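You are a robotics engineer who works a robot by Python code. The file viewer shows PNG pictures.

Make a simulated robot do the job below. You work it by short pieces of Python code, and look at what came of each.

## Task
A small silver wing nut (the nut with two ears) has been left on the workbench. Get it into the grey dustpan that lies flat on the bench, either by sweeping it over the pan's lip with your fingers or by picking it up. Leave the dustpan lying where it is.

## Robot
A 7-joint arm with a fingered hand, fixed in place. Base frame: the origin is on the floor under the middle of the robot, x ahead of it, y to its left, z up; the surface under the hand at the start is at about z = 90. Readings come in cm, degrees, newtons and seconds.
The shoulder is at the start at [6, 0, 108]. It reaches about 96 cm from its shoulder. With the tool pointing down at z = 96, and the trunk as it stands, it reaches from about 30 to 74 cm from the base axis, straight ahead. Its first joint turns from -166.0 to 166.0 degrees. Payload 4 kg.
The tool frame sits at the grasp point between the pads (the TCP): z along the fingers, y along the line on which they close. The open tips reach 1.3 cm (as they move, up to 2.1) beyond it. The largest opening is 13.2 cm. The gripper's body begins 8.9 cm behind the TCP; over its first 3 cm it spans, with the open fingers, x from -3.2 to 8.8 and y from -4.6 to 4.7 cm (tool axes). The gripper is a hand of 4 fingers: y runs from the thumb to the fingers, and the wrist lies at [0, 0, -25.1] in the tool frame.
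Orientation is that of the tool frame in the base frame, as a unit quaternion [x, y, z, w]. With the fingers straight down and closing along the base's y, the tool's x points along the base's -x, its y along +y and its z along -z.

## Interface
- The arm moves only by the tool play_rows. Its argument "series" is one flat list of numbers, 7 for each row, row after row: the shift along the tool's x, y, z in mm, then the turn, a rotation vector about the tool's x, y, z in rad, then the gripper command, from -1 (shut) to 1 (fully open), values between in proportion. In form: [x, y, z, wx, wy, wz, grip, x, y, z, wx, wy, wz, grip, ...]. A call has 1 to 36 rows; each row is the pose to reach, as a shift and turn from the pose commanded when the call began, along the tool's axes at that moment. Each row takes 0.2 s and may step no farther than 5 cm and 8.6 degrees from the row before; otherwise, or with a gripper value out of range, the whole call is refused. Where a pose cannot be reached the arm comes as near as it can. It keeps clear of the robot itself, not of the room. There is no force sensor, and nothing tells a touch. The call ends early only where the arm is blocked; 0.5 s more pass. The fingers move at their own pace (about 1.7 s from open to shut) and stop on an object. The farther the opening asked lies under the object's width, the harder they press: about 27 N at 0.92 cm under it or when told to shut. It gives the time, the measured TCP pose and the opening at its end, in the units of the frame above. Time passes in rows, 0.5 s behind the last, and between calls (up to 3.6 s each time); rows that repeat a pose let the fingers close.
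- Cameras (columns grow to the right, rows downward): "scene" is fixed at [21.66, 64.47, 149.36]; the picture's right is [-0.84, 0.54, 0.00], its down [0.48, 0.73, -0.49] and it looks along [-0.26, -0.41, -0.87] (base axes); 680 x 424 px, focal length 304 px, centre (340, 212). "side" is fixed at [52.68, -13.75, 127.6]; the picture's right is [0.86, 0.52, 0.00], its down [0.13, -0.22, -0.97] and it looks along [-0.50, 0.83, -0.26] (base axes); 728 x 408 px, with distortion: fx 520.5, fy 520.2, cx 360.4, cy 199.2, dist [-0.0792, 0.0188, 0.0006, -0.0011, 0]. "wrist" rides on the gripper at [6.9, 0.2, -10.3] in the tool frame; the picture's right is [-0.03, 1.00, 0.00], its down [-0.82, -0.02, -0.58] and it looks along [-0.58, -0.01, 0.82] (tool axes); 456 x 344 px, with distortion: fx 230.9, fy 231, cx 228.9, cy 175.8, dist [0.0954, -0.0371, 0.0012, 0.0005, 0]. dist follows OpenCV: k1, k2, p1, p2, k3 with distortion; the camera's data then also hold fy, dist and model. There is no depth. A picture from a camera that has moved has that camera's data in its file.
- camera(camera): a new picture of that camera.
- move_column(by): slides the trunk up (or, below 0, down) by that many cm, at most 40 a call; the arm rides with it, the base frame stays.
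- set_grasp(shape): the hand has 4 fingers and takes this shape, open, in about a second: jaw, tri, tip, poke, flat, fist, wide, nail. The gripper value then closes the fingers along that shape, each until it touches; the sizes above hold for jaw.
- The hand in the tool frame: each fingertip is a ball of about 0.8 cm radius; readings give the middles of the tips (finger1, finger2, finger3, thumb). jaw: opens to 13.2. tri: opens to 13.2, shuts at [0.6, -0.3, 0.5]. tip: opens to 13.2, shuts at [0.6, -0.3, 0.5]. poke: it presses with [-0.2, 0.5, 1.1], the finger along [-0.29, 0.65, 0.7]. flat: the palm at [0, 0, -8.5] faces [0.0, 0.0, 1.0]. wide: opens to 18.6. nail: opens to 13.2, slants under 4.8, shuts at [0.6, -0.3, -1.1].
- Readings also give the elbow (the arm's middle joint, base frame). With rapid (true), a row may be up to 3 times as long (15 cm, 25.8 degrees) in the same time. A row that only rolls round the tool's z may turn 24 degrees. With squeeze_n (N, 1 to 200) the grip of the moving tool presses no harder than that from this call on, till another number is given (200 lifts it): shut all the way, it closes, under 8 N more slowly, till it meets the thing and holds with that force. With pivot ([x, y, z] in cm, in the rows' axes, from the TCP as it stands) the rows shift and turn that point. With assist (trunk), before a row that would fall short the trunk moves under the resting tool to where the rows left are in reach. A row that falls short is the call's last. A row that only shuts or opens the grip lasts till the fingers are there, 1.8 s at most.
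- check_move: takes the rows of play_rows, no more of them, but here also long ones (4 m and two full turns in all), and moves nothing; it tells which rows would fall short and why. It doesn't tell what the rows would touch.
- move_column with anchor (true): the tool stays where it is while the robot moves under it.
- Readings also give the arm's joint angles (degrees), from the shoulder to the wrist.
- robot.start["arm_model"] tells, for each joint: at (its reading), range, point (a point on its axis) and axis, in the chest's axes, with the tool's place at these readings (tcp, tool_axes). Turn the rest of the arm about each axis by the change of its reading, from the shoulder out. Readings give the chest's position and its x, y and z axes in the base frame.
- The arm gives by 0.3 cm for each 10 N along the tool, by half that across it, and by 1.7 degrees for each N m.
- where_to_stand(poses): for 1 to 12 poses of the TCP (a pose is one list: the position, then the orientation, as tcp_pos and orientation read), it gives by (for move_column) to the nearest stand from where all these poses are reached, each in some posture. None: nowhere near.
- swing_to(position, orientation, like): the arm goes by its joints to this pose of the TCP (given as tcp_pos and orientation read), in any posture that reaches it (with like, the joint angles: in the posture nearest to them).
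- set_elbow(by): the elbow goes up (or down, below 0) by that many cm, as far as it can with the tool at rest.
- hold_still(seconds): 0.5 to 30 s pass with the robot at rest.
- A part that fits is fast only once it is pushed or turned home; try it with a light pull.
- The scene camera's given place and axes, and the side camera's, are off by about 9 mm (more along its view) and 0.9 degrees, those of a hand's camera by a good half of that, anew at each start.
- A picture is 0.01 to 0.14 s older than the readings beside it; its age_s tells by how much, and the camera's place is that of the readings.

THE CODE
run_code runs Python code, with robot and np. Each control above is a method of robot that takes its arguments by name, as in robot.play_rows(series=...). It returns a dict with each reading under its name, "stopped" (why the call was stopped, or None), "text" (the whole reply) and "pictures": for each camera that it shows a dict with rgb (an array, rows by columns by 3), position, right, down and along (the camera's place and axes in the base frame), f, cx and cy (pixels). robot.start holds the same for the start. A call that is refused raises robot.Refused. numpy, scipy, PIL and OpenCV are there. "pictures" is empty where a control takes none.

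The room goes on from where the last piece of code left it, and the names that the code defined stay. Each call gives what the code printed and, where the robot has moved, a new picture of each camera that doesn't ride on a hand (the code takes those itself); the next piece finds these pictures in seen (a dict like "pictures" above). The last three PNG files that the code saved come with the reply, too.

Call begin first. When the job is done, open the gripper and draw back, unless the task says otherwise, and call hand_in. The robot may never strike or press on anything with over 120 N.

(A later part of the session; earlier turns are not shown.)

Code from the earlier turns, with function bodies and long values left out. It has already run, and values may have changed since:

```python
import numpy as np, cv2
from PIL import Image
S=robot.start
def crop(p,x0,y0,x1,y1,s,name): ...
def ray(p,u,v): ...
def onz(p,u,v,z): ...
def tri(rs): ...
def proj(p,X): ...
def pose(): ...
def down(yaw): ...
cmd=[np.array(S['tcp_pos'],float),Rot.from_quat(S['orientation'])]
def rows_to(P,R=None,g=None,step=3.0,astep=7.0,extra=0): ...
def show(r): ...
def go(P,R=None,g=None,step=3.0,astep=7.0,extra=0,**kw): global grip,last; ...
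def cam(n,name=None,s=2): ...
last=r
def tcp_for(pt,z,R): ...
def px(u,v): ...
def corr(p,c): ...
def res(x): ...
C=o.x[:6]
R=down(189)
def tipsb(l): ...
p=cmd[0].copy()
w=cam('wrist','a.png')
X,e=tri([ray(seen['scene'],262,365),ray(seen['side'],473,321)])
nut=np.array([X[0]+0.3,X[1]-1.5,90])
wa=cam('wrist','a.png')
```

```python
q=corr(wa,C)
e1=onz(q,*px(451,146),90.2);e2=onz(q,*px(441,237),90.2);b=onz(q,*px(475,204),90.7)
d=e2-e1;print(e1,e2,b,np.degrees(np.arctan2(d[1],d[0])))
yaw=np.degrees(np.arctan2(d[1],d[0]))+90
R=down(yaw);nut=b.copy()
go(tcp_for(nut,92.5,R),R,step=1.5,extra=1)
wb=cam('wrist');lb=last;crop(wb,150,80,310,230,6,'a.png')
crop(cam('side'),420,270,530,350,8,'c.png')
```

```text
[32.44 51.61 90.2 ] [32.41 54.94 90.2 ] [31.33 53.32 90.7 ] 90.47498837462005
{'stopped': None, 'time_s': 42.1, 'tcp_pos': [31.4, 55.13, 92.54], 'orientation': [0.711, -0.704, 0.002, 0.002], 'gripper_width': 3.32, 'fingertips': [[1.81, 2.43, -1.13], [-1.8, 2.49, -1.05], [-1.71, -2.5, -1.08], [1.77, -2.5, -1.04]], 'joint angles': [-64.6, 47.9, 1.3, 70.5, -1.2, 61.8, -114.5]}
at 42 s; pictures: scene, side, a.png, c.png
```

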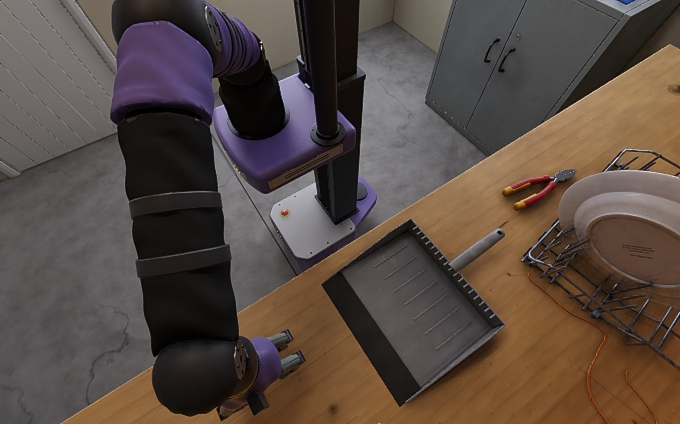

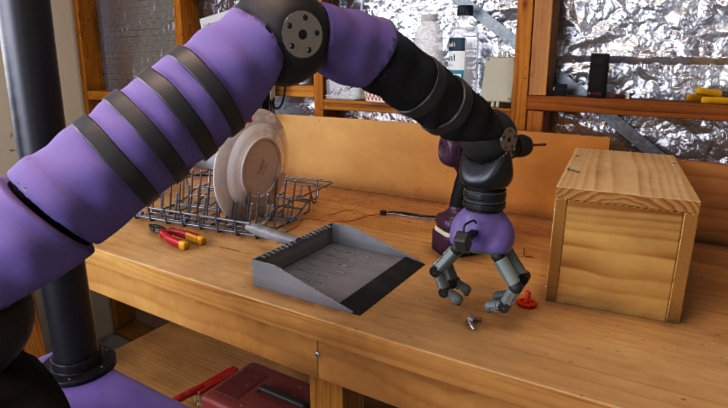

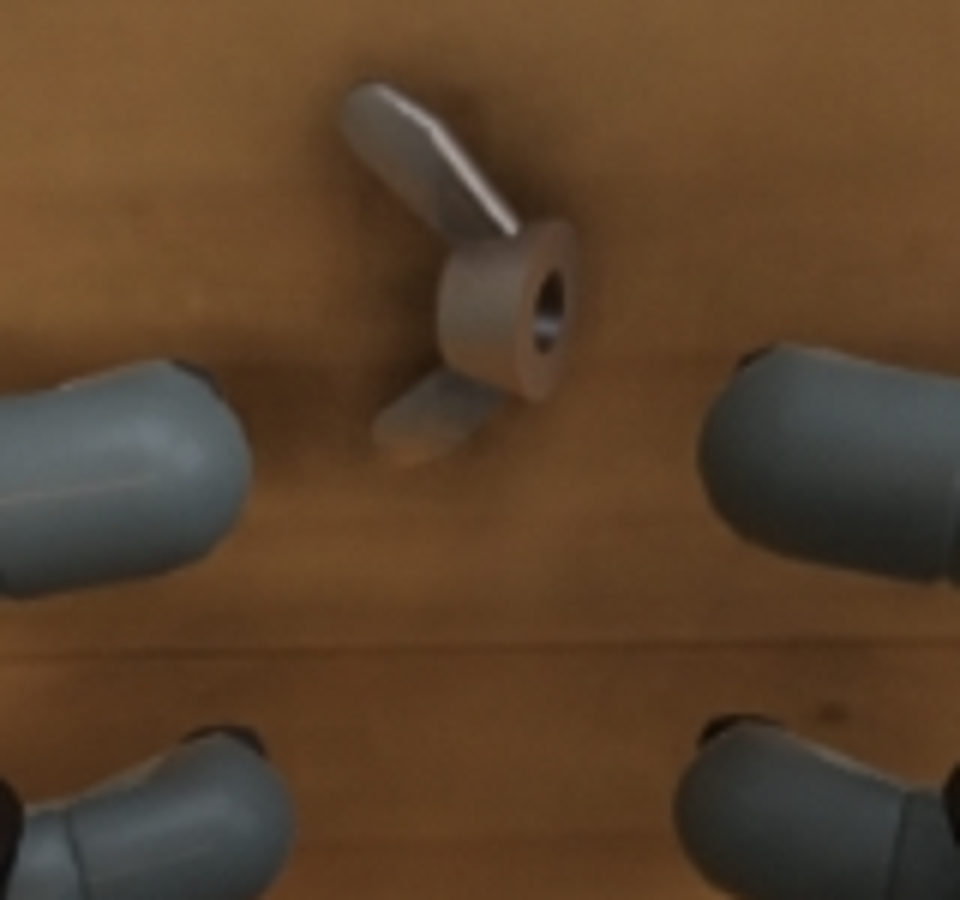

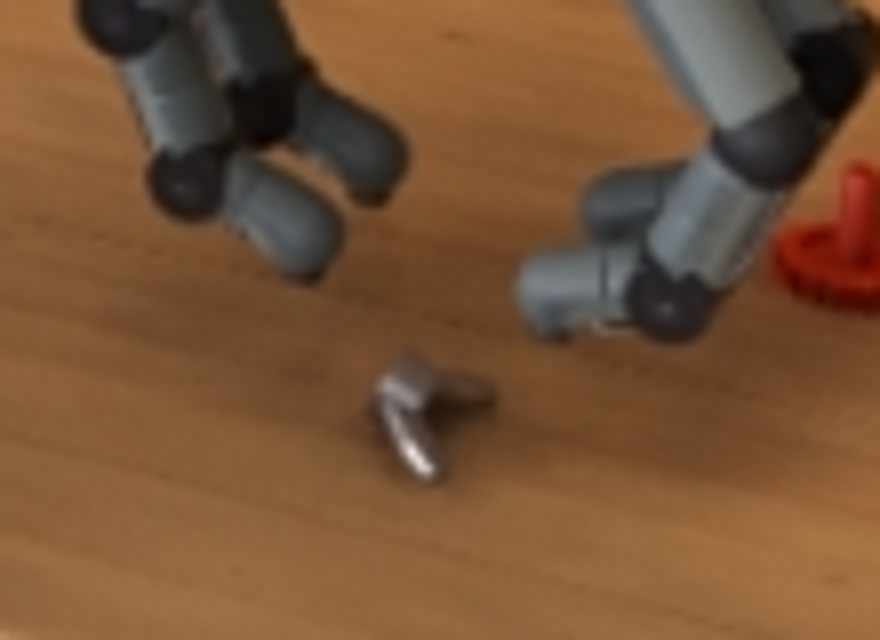

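```python
q=corr(wb,C)
def cp(u,v,x0=150,y0=80,s=6): return x0+(u+.5)/s-.5,y0+(v+.5)/s-.5
e1=onz(q,*cp(365,110),90.15);e2=onz(q,*cp(400,440),90.15);h=onz(q,*cp(548,312),90.7);b=onz(q,*cp(505,308),90.6)
d=e2-e1;print(e1,e2,h,b,np.degrees(np.arctan2(d[1],d[0])))
nut=b.copy()
go(tcp_for(nut,91.2,R),R,step=0.7,extra=1)
go(tcp_for(nut,89.8,R),R,step=0.5,extra=1)
wc=cam('wrist');crop(wc,150,100,310,230,6,'a.png')
crop(cam('side'),420,270,530,350,8,'c.png')
```

```text
[32.4  51.7  90.15] [32.24 55.01 90.15] [30.79 53.36 90.7 ] [31.18 53.36 90.6 ] 92.86647327086091
{'stopped': None, 'time_s': 43.0, 'tcp_pos': [31.25, 55.29, 91.06], 'orientation': [0.711, -0.703, 0.002, 0.002], 'gripper_width': 3.32, 'fingertips': [[1.81, 2.43, -1.13], [-1.8, 2.49, -1.05], [-1.71, -2.5, -1.08], [1.77, -2.5, -1.04]], 'joint angles': [-64.6, 48.7, 1.5, 71.3, -1.4, 60.1, -114.3]}
{'stopped': None, 'time_s': 44.0, 'tcp_pos': [31.14, 55.15, 89.7], 'orientation': [0.711, -0.703, 0.001, 0.001], 'gripper_width': 3.32, 'fingertips': [[1.81, 2.43, -1.13], [-1.8, 2.49, -1.05], [-1.71, -2.5, -1.08], [1.77, -2.5, -1.04]], 'joint angles': [-64.5, 49.7, 1.6, 71.9, -1.5, 58.5, -114.2]}
at 44 s; pictures: scene, side, a.png, c.png
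```

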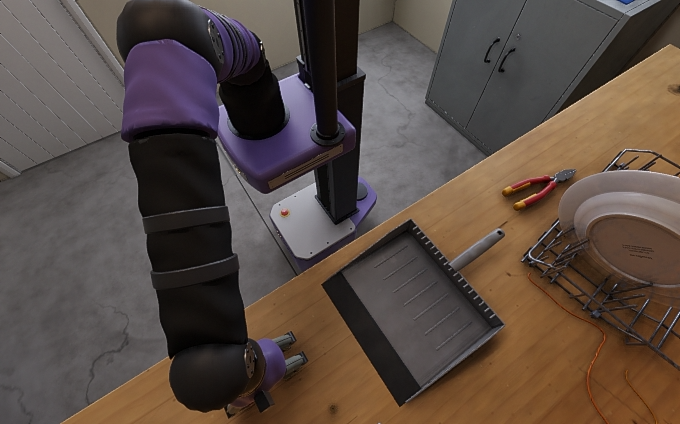

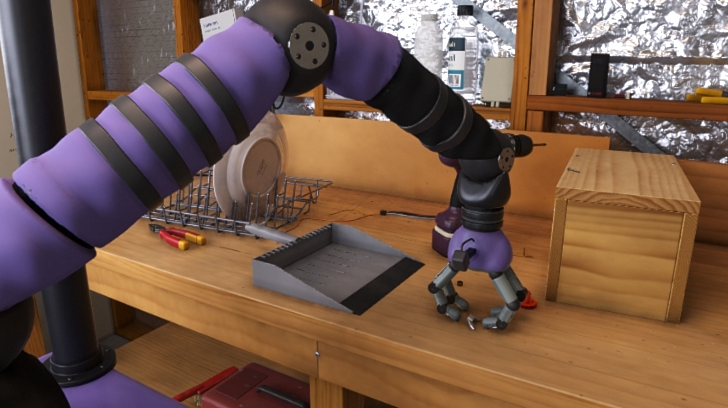

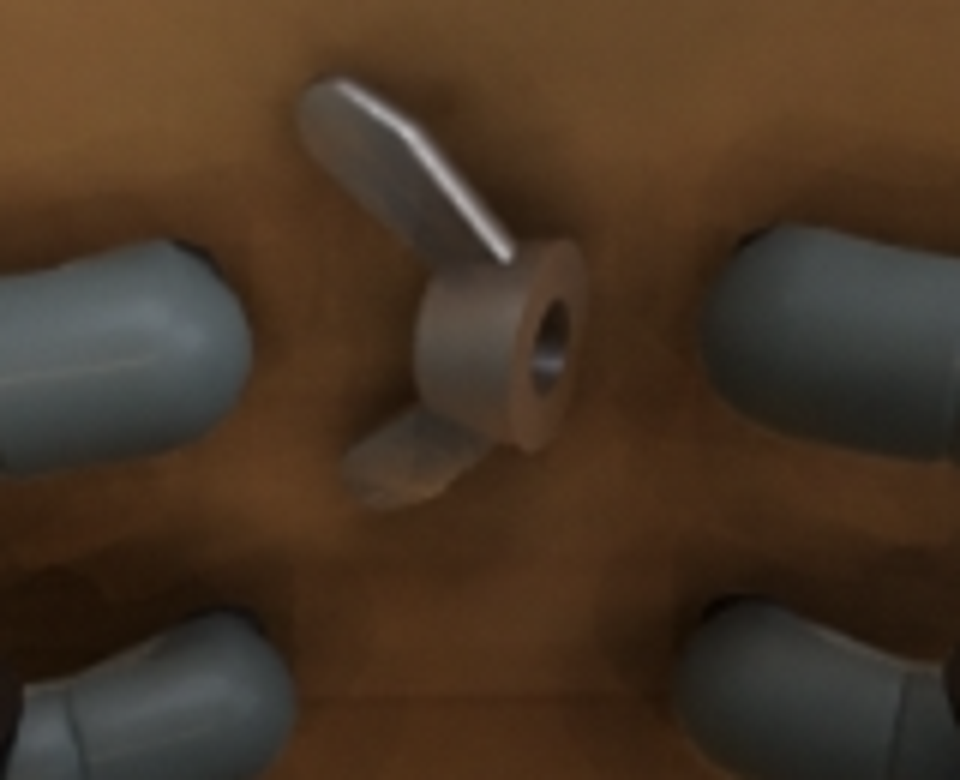

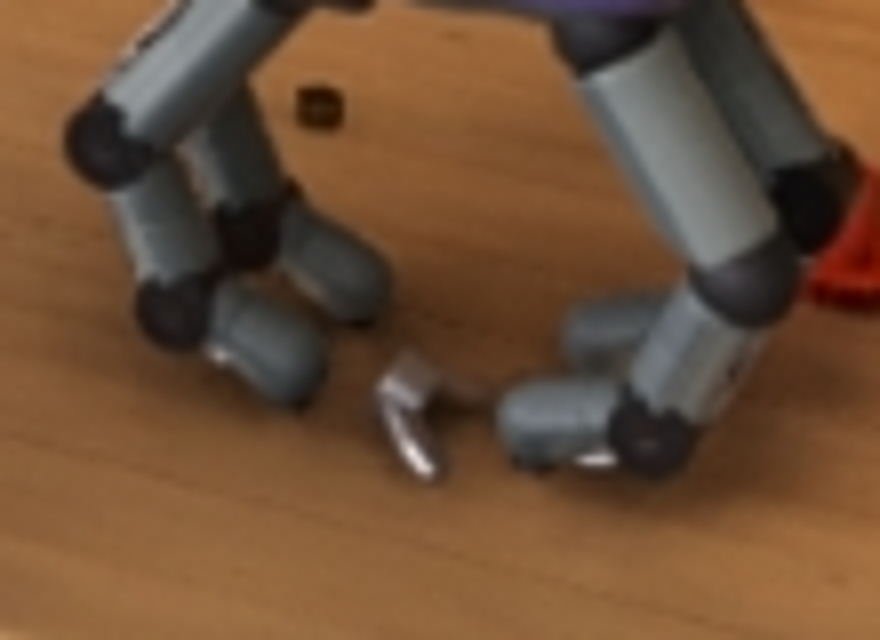

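```python
p=cmd[0].copy();p[2]=89.75
go(p,R)
go(p,R,g=-1,extra=5,squeeze_n=5)
w=cam('wrist');A=w['rgb'][100:210,150:310]
p[2]=90.5;go(p,R,step=0.3,extra=2)
w=cam('wrist');B=w['rgb'][100:210,150:310]
r=robot.hold_still(seconds=5);show(r)
w=cam('wrist');Cc=w['rgb'][100:210,150:310]
Image.fromarray(cv2.resize(np.vstack([A,B,Cc]),None,fx=4,fy=4,interpolation=cv2.INTER_CUBIC)).save('a.png')
crop(cam('side'),420,270,530,350,8,'c.png')
```

```text
{'stopped': None, 'time_s': 44.3, 'tcp_pos': [31.14, 55.15, 89.7], 'orientation': [0.711, -0.703, 0.001, 0.001], 'gripper_width': 3.32, 'fingertips': [[1.81, 2.43, -1.13], [-1.8, 2.49, -1.05], [-1.71, -2.5, -1.08], [1.77, -2.5, -1.04]], 'joint angles': [-64.5, 49.7, 1.6, 71.9, -1.5, 58.5, -114.2]}
{'stopped': None, 'time_s': 46.7, 'tcp_pos': [31.14, 55.17, 89.67], 'orientation': [0.711, -0.703, 0.001, 0.001], 'gripper_width': 0.18, 'fingertips': [[1.81, 0.85, -0.99], [-1.78, 0.59, -1.12], [-1.85, -0.72, -1.17], [1.86, -1.2, -1.17]], 'joint angles': [-64.5, 49.8, 1.6, 71.9, -1.5, 58.5, -114.2]}
{'stopped': None, 'time_s': 47.8, 'tcp_pos': [31.29, 55.31, 90.57], 'orientation': [0.711, -0.703, 0.001, 0.001], 'gripper_width': 0.18, 'fingertips': [[1.81, 0.85, -0.99], [-1.78, 0.59, -1.12], [-1.85, -0.72, -1.17], [1.86, -1.2, -1.17]], 'joint angles': [-64.5, 49.1, 1.8, 71.7, -1.6, 59.3, -114.1]}
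{'stopped': None, 'time_s': 52.8, 'tcp_pos': [31.3, 55.31, 90.56], 'orientation': [0.711, -0.703, 0.001, 0.001], 'gripper_width': 0.18, 'fingertips': [[1.81, 0.85, -0.99], [-1.78, 0.59, -1.12], [-1.85, -0.72, -1.17], [1.86, -1.2, -1.17]], 'joint angles': [-64.5, 49.1, 1.8, 71.6, -1.6, 59.4, -114.1]}
at 53 s; pictures: scene, side, a.png, c.png
```

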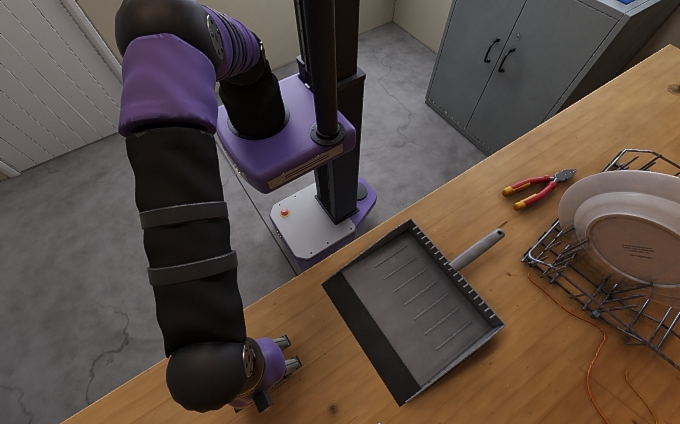

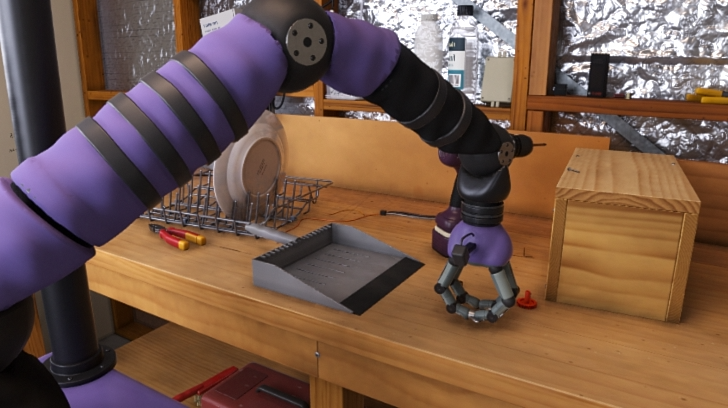

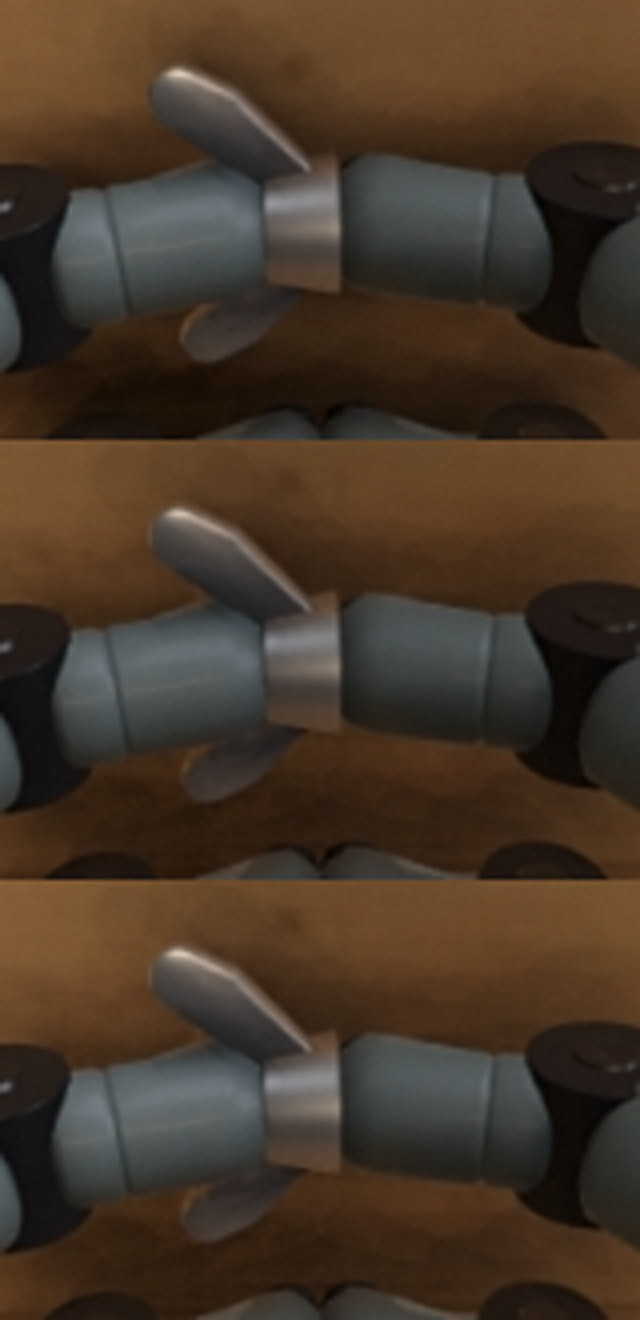

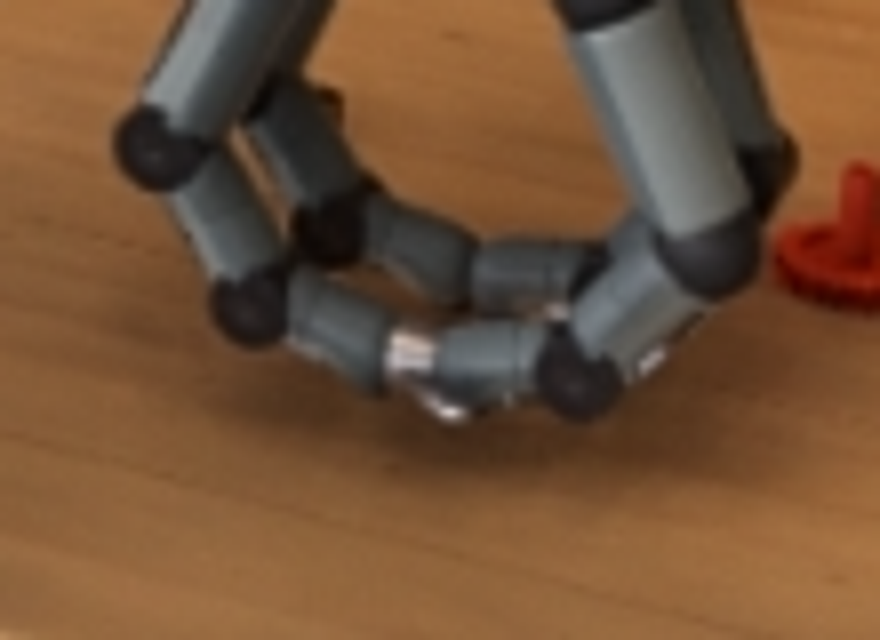

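```python
p=cmd[0].copy();p[2]=91.7;go(p,R,step=0.5)
go([22,60.5,91.7],R,step=1.0,extra=1)
wd=cam('wrist','a.png');ld=last
```

```text
{'stopped': None, 'time_s': 53.8, 'tcp_pos': [31.28, 55.25, 91.74], 'orientation': [0.711, -0.703, 0.001, 0.001], 'gripper_width': 0.18, 'fingertips': [[1.8, 0.69, -1.06], [-1.78, 0.59, -1.12], [-1.85, -0.72, -1.17], [1.86, -1.2, -1.17]], 'joint angles': [-64.4, 48.3, 1.9, 71.0, -1.7, 60.8, -114.1]}
{'stopped': None, 'time_s': 56.4, 'tcp_pos': [22.16, 60.52, 91.67], 'orientation': [0.711, -0.703, 0.002, 0.002], 'gripper_width': 0.18, 'fingertips': [[1.8, 0.69, -1.06], [-1.78, 0.59, -1.12], [-1.85, -0.72, -1.17], [1.86, -1.2, -1.17]], 'joint angles': [-74.5, 51.9, 1.3, 64.4, -1.2, 64.0, -104.8]}
at 56 s; pictures: scene, side, a.png
```

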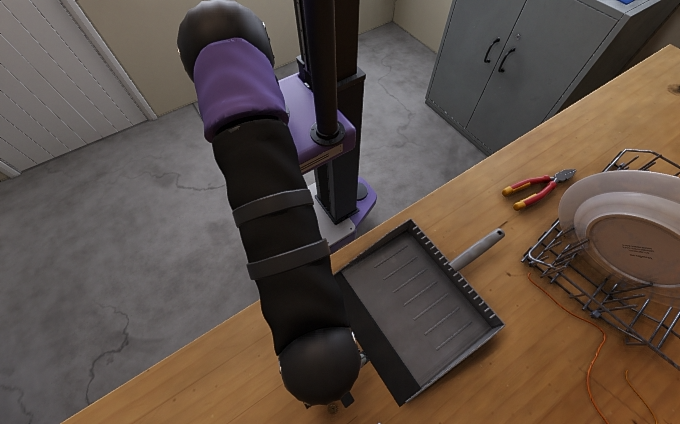

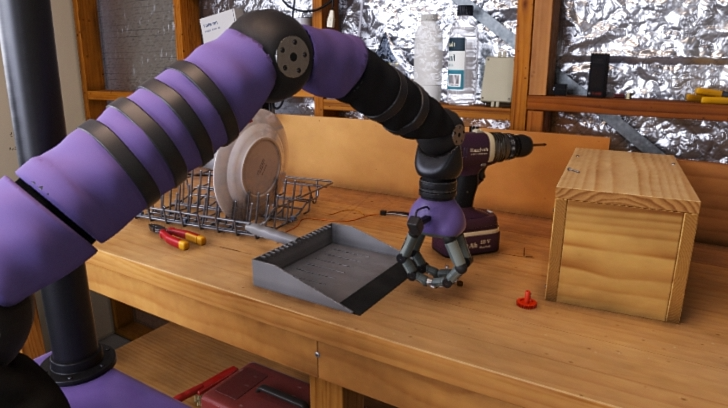

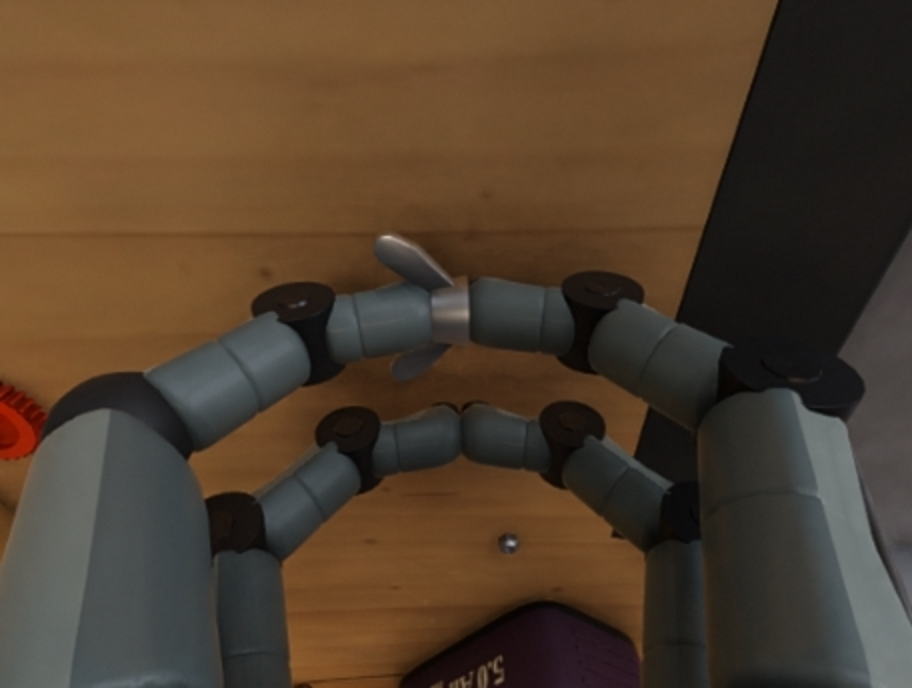

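```python
go([18,61.5,92.2],R,step=1.0)
go([7,62,92.2],R,step=1.0,extra=1)
we=cam('wrist','a.png');le=last
go([3.5,62,92.2],R,step=0.8,extra=1)
wf=cam('wrist','b.png');lf=last
crop(cam('side'),240,190,440,330,5,'c.png')
```

```text
{'stopped': None, 'time_s': 57.9, 'tcp_pos': [18.03, 61.55, 92.33], 'orientation': [0.711, -0.703, 0.001, 0.001], 'gripper_width': 0.18, 'fingertips': [[1.8, 0.69, -1.06], [-1.78, 0.59, -1.12], [-1.85, -0.72, -1.17], [1.86, -1.2, -1.17]], 'joint angles': [-78.0, 51.4, 1.8, 64.1, -1.6, 64.6, -100.7]}
{'stopped': None, 'time_s': 60.7, 'tcp_pos': [6.97, 61.99, 92.12], 'orientation': [0.711, -0.703, 0.001, 0.001], 'gripper_width': 0.18, 'fingertips': [[1.8, 0.69, -1.06], [-1.78, 0.59, -1.12], [-1.85, -0.72, -1.17], [1.86, -1.2, -1.17]], 'joint angles': [-88.4, 50.2, 1.2, 66.4, -1.1, 63.5, -90.9]}
{'stopped': None, 'time_s': 62.1, 'tcp_pos': [3.54, 62.15, 92.22], 'orientation': [0.711, -0.703, 0.001, 0.001], 'gripper_width': 0.18, 'fingertips': [[1.8, 0.69, -1.06], [-1.78, 0.59, -1.12], [-1.85, -0.72, -1.17], [1.86, -1.2, -1.17]], 'joint angles': [-91.4, 50.4, 1.7, 65.9, -1.5, 63.8, -87.4]}
at 62 s; pictures: scene, side, a.png, b.png, c.png
```

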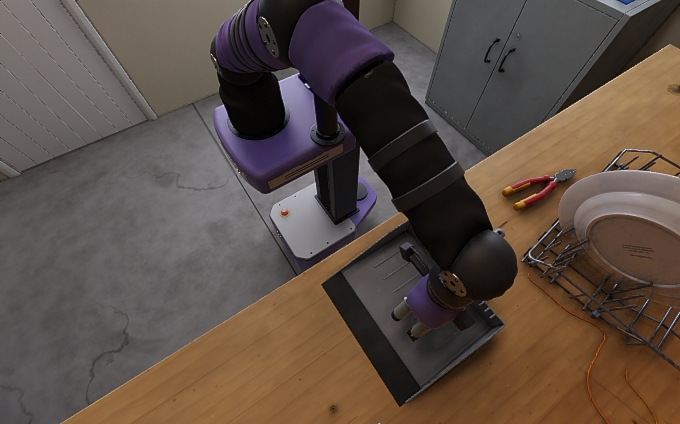

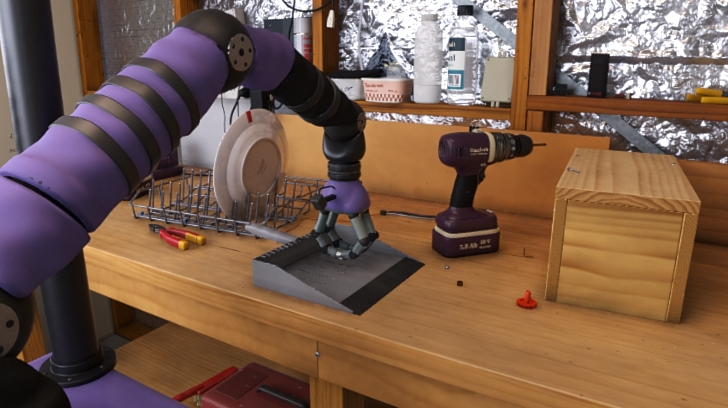

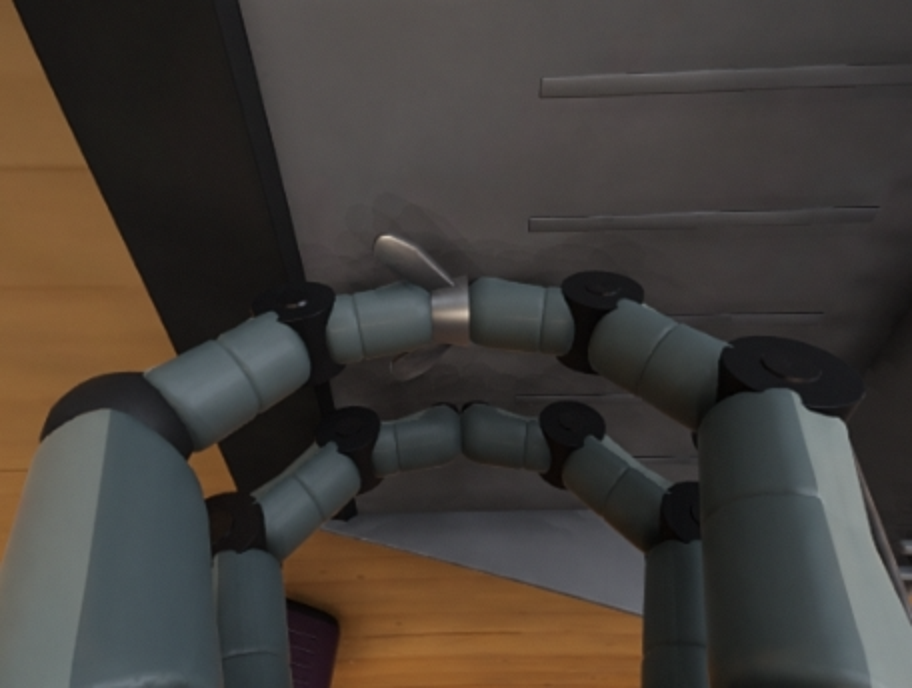

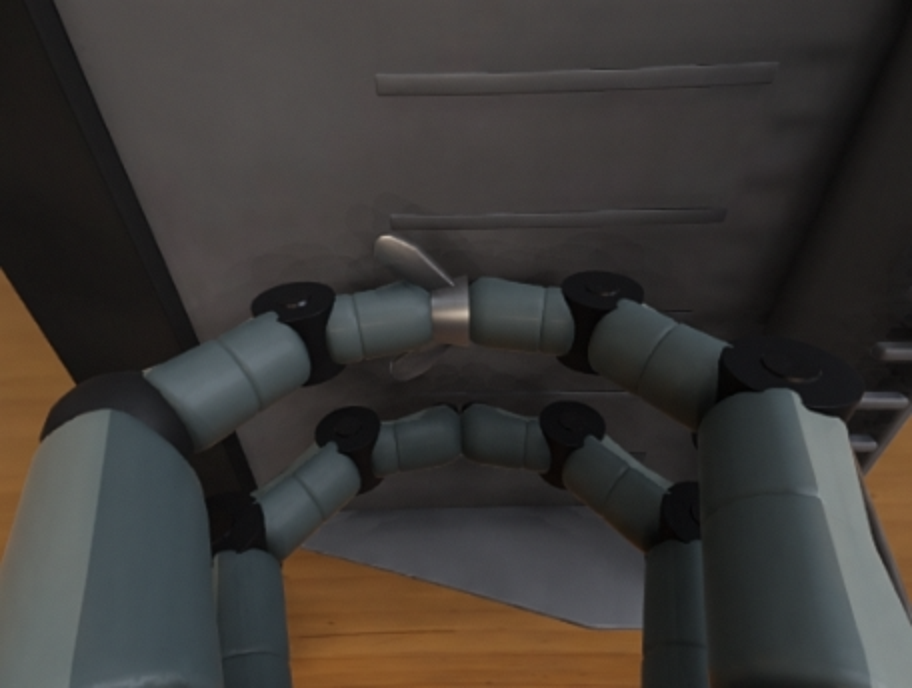

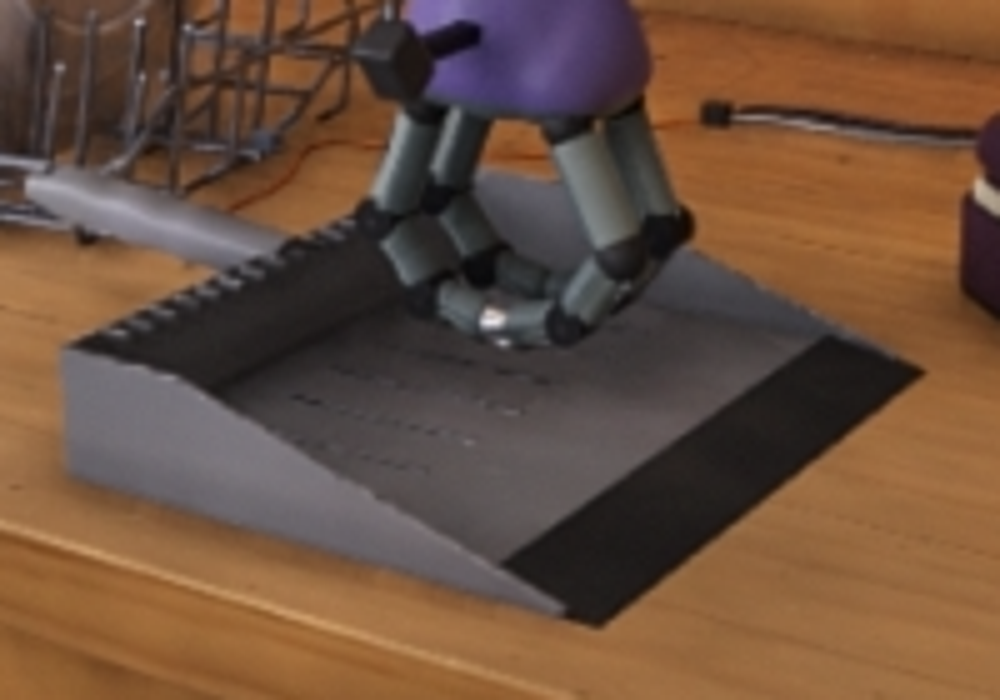

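```python
qe,qf=corr(we,C),corr(wf,C)
zs=[]
for a,b in [((541,88),(376,84)),((529,225),(391,220))]:
    X,e=tri([ray(qe,*px(*a)),ray(qf,*px(*b))]);print(X,e);zs.append(X[2])
zf=float(np.clip(max(zs),90.25,90.7));print(zf)
go([3.5,62,zf+0.05],R,step=0.5,extra=1)
w=cam('wrist');A=w['rgb'][90:220,140:320]
go(cmd[0],R,g=-0.8,extra=2)
go(cmd[0],R,g=-0.45,extra=2)
w=cam('wrist');B=w['rgb'][90:220,140:320]
Image.fromarray(cv2.resize(np.vstack([A,B]),None,fx=4,fy=4,interpolation=cv2.INTER_CUBIC)).save('a.png')
crop(cam('side'),240,190,440,330,5,'c.png')
```

```text
[ 5.31 56.12 90.37] [0.02, 0.02]
[ 5.29 59.12 90.34] [0.04, 0.04]
90.37317255452663
{'stopped': None, 'time_s': 63.3, 'tcp_pos': [3.48, 62.1, 90.47], 'orientation': [0.711, -0.703, 0.001, 0.001], 'gripper_width': 0.18, 'fingertips': [[1.8, 0.69, -1.06], [-1.78, 0.59, -1.12], [-1.85, -0.72, -1.17], [1.86, -1.2, -1.17]], 'joint angles': [-91.3, 51.6, 1.9, 66.9, -1.7, 61.7, -87.3]}
{'stopped': None, 'time_s': 64.9, 'tcp_pos': [3.48, 62.09, 90.5], 'orientation': [0.711, -0.703, 0.001, 0.001], 'gripper_width': 1.28, 'fingertips': [[1.73, 1.39, -1.15], [-1.85, 1.47, -1.07], [-1.77, -1.36, -1.12], [1.83, -1.45, -1.19]], 'joint angles': [-91.3, 51.6, 1.9, 66.9, -1.7, 61.7, -87.3]}
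{'stopped': None, 'time_s': 66.3, 'tcp_pos': [3.47, 62.09, 90.5], 'orientation': [0.711, -0.703, 0.001, 0.001], 'gripper_width': 3.43, 'fingertips': [[1.89, 2.63, -1.13], [-1.89, 2.63, -1.12], [-1.84, -2.58, -1.06], [1.81, -2.61, -1.09]], 'joint angles': [-91.3, 51.6, 1.9, 66.9, -1.7, 61.7, -87.3]}
at 66 s; pictures: scene, side, a.png, c.png
```

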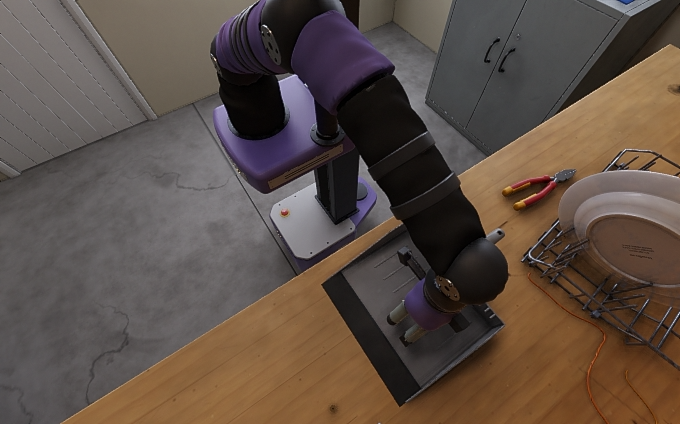

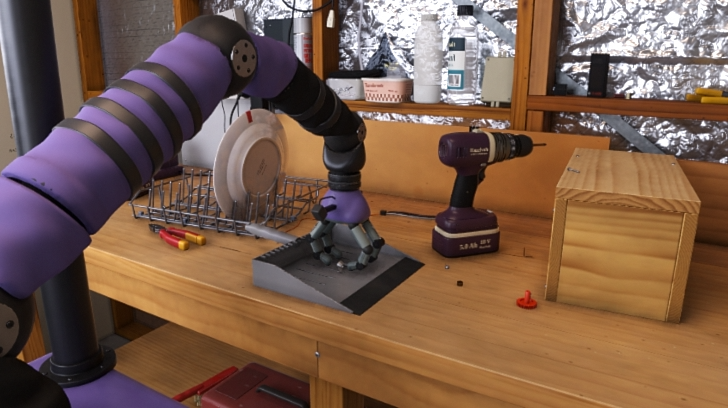

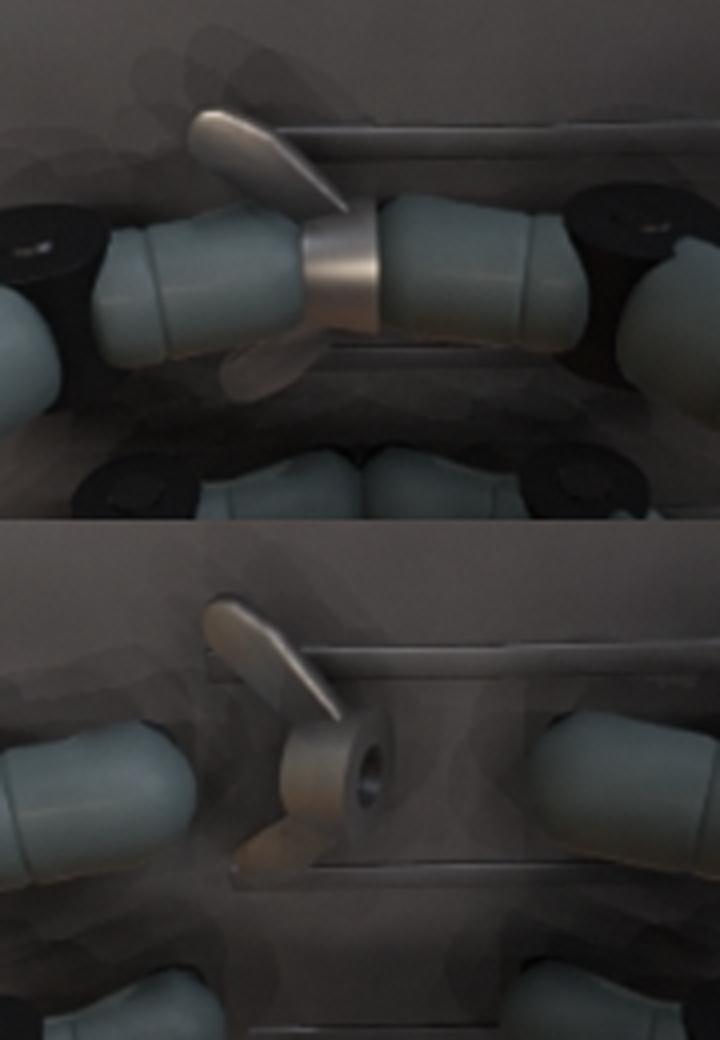

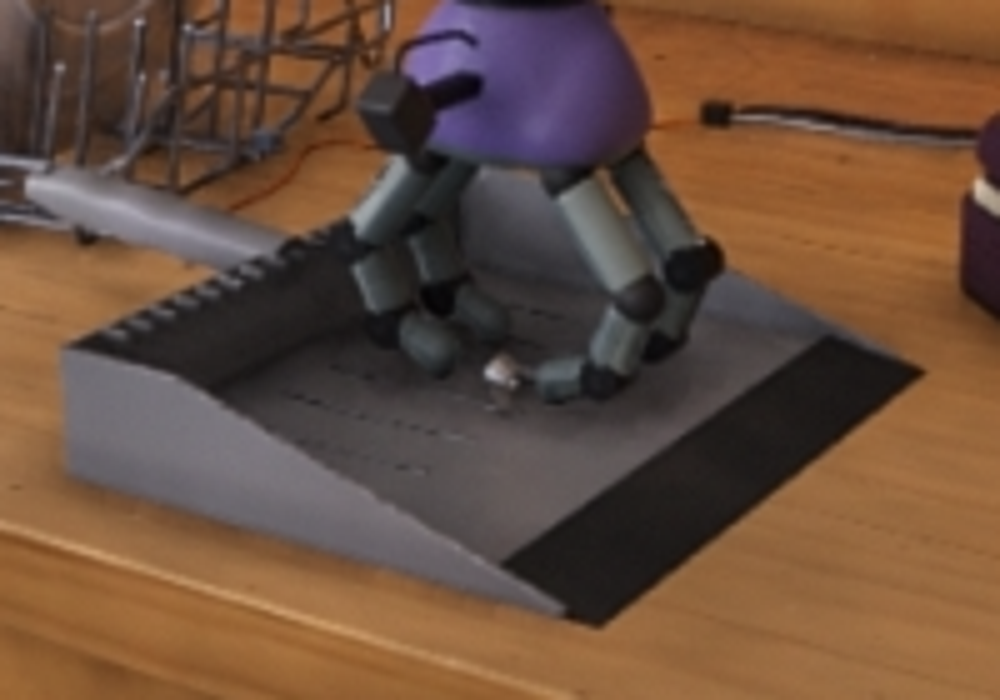

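```python
go([3.5,62,94],R,step=0.8)
go([3.5,60,106],R,step=2.5)
go([3.5,47,118],R,g=1.0,step=3,extra=3)
robot.hold_still(seconds=2)
w=cam('wrist','a.png')
s1=cam('scene');s2=cam('side')
crop(s2,230,190,560,370,3,'b.png')
d=[]
for n,p in(('scene',s1),('side',s2)):
    a=cv2.absdiff(p['rgb'],S['pictures'][n]['rgb']);d.append(cv2.resize(np.clip(a.astype(int)*3,0,255).astype(np.uint8),(728,420)))
Image.fromarray(np.vstack(d)).save('c.png')
```

```text
{'stopped': None, 'time_s': 67.7, 'tcp_pos': [3.55, 62.22, 94.1], 'orientation': [0.711, -0.703, 0.001, 0.001], 'gripper_width': 3.43, 'fingertips': [[1.89, 2.63, -1.13], [-1.89, 2.63, -1.12], [-1.84, -2.58, -1.06], [1.81, -2.61, -1.09]], 'joint angles': [-91.0, 49.3, 2.4, 64.7, -2.0, 66.0, -87.2]}
{'stopped': None, 'time_s': 69.0, 'tcp_pos': [3.64, 59.99, 105.93], 'orientation': [0.71, -0.704, -0.001, 0.0], 'gripper_width': 3.43, 'fingertips': [[1.89, 2.63, -1.13], [-1.89, 2.63, -1.12], [-1.84, -2.58, -1.06], [1.81, -2.61, -1.09]], 'joint angles': [-91.6, 40.5, 1.4, 60.4, -1.0, 78.9, -87.6]}
{'stopped': None, 'time_s': 71.0, 'tcp_pos': [3.49, 47.04, 118.03], 'orientation': [0.71, -0.704, 0.0, 0.001], 'gripper_width': 13.19, 'fingertips': [[1.82, 7.42, 0.46], [-1.79, 7.37, 0.48], [-1.85, -7.45, 0.47], [1.82, -7.47, 0.46]], 'joint angles': [-90.2, 15.9, 3.7, 79.5, -1.0, 84.6, -86.6]}
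at 73 s; pictures: scene, side, a.png, b.png, c.png
```

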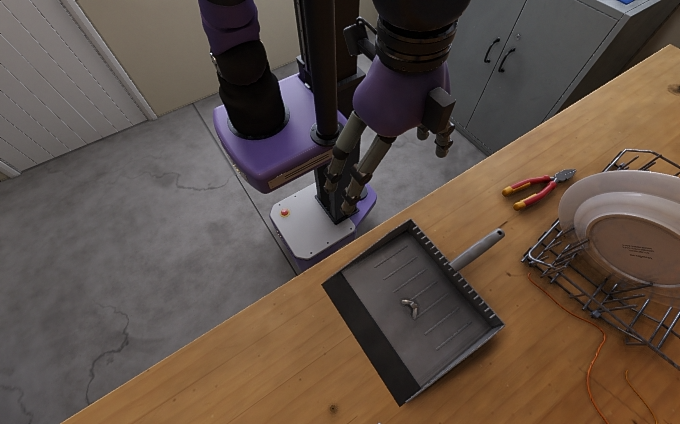

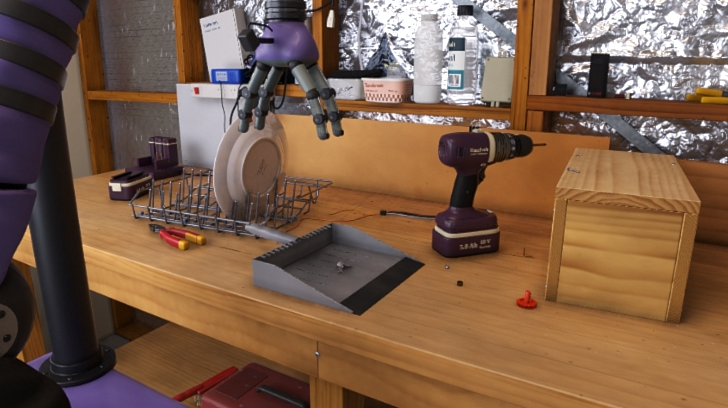

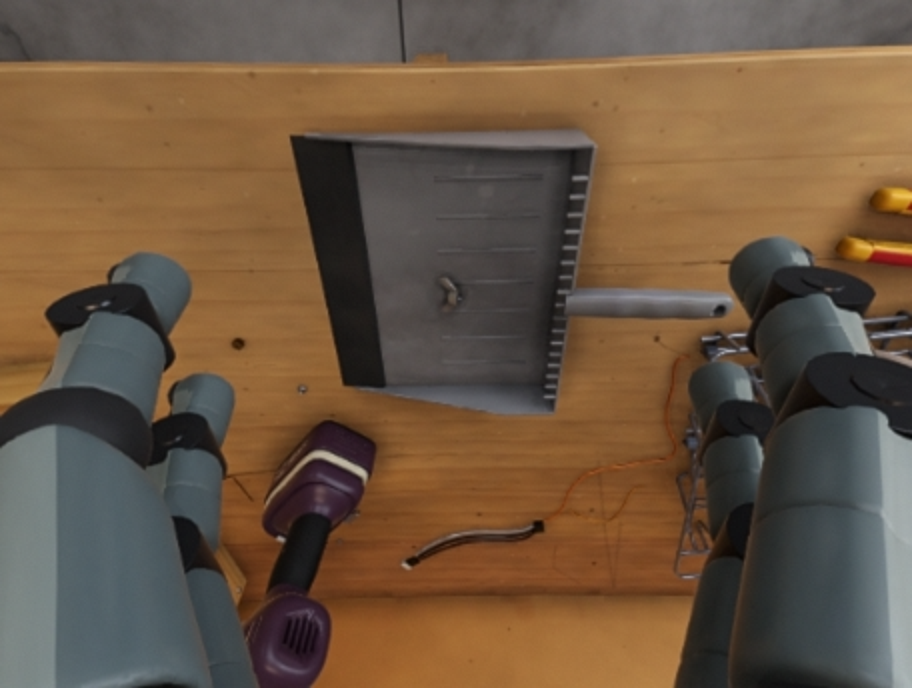

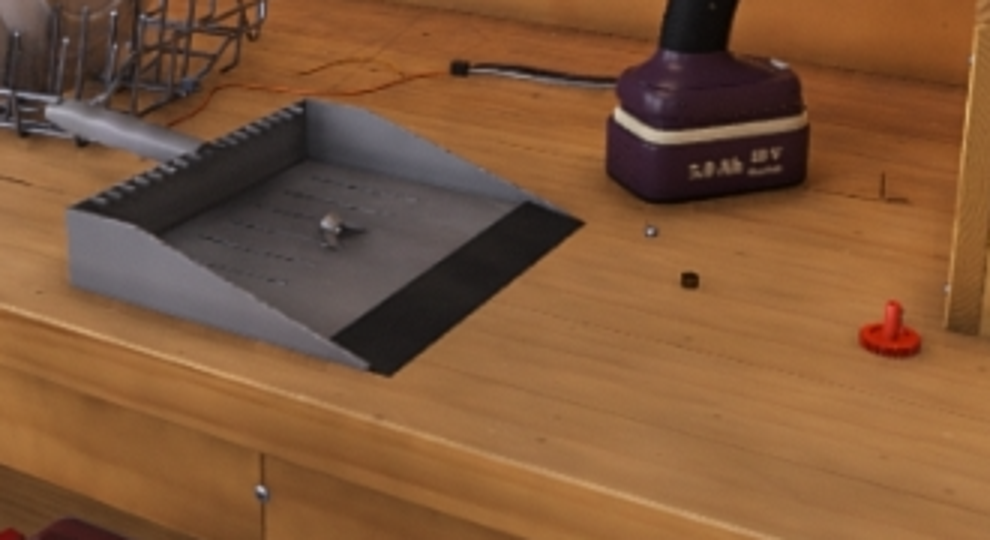

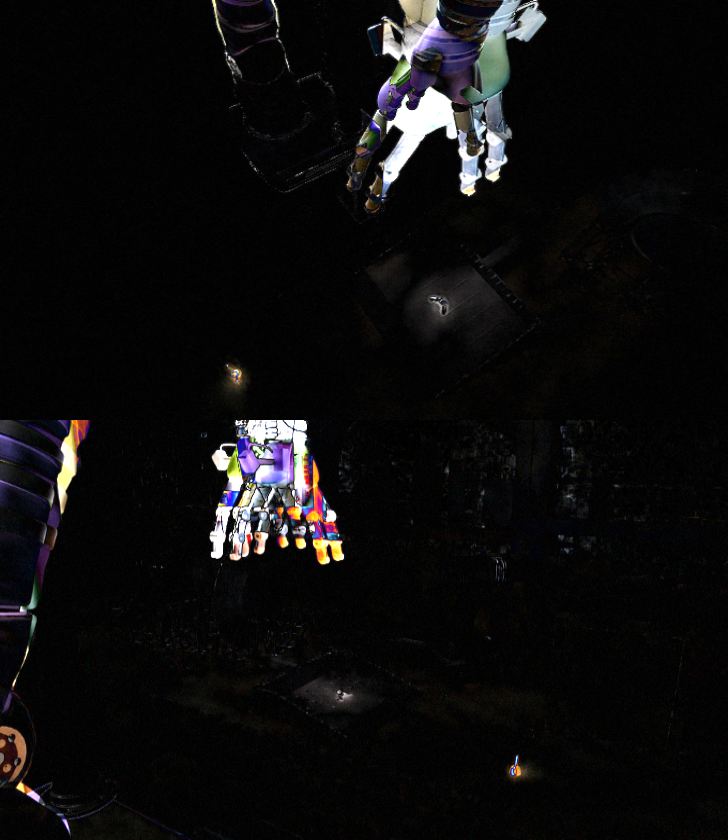

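Request:
hand_in()

```text
Handed in.
```

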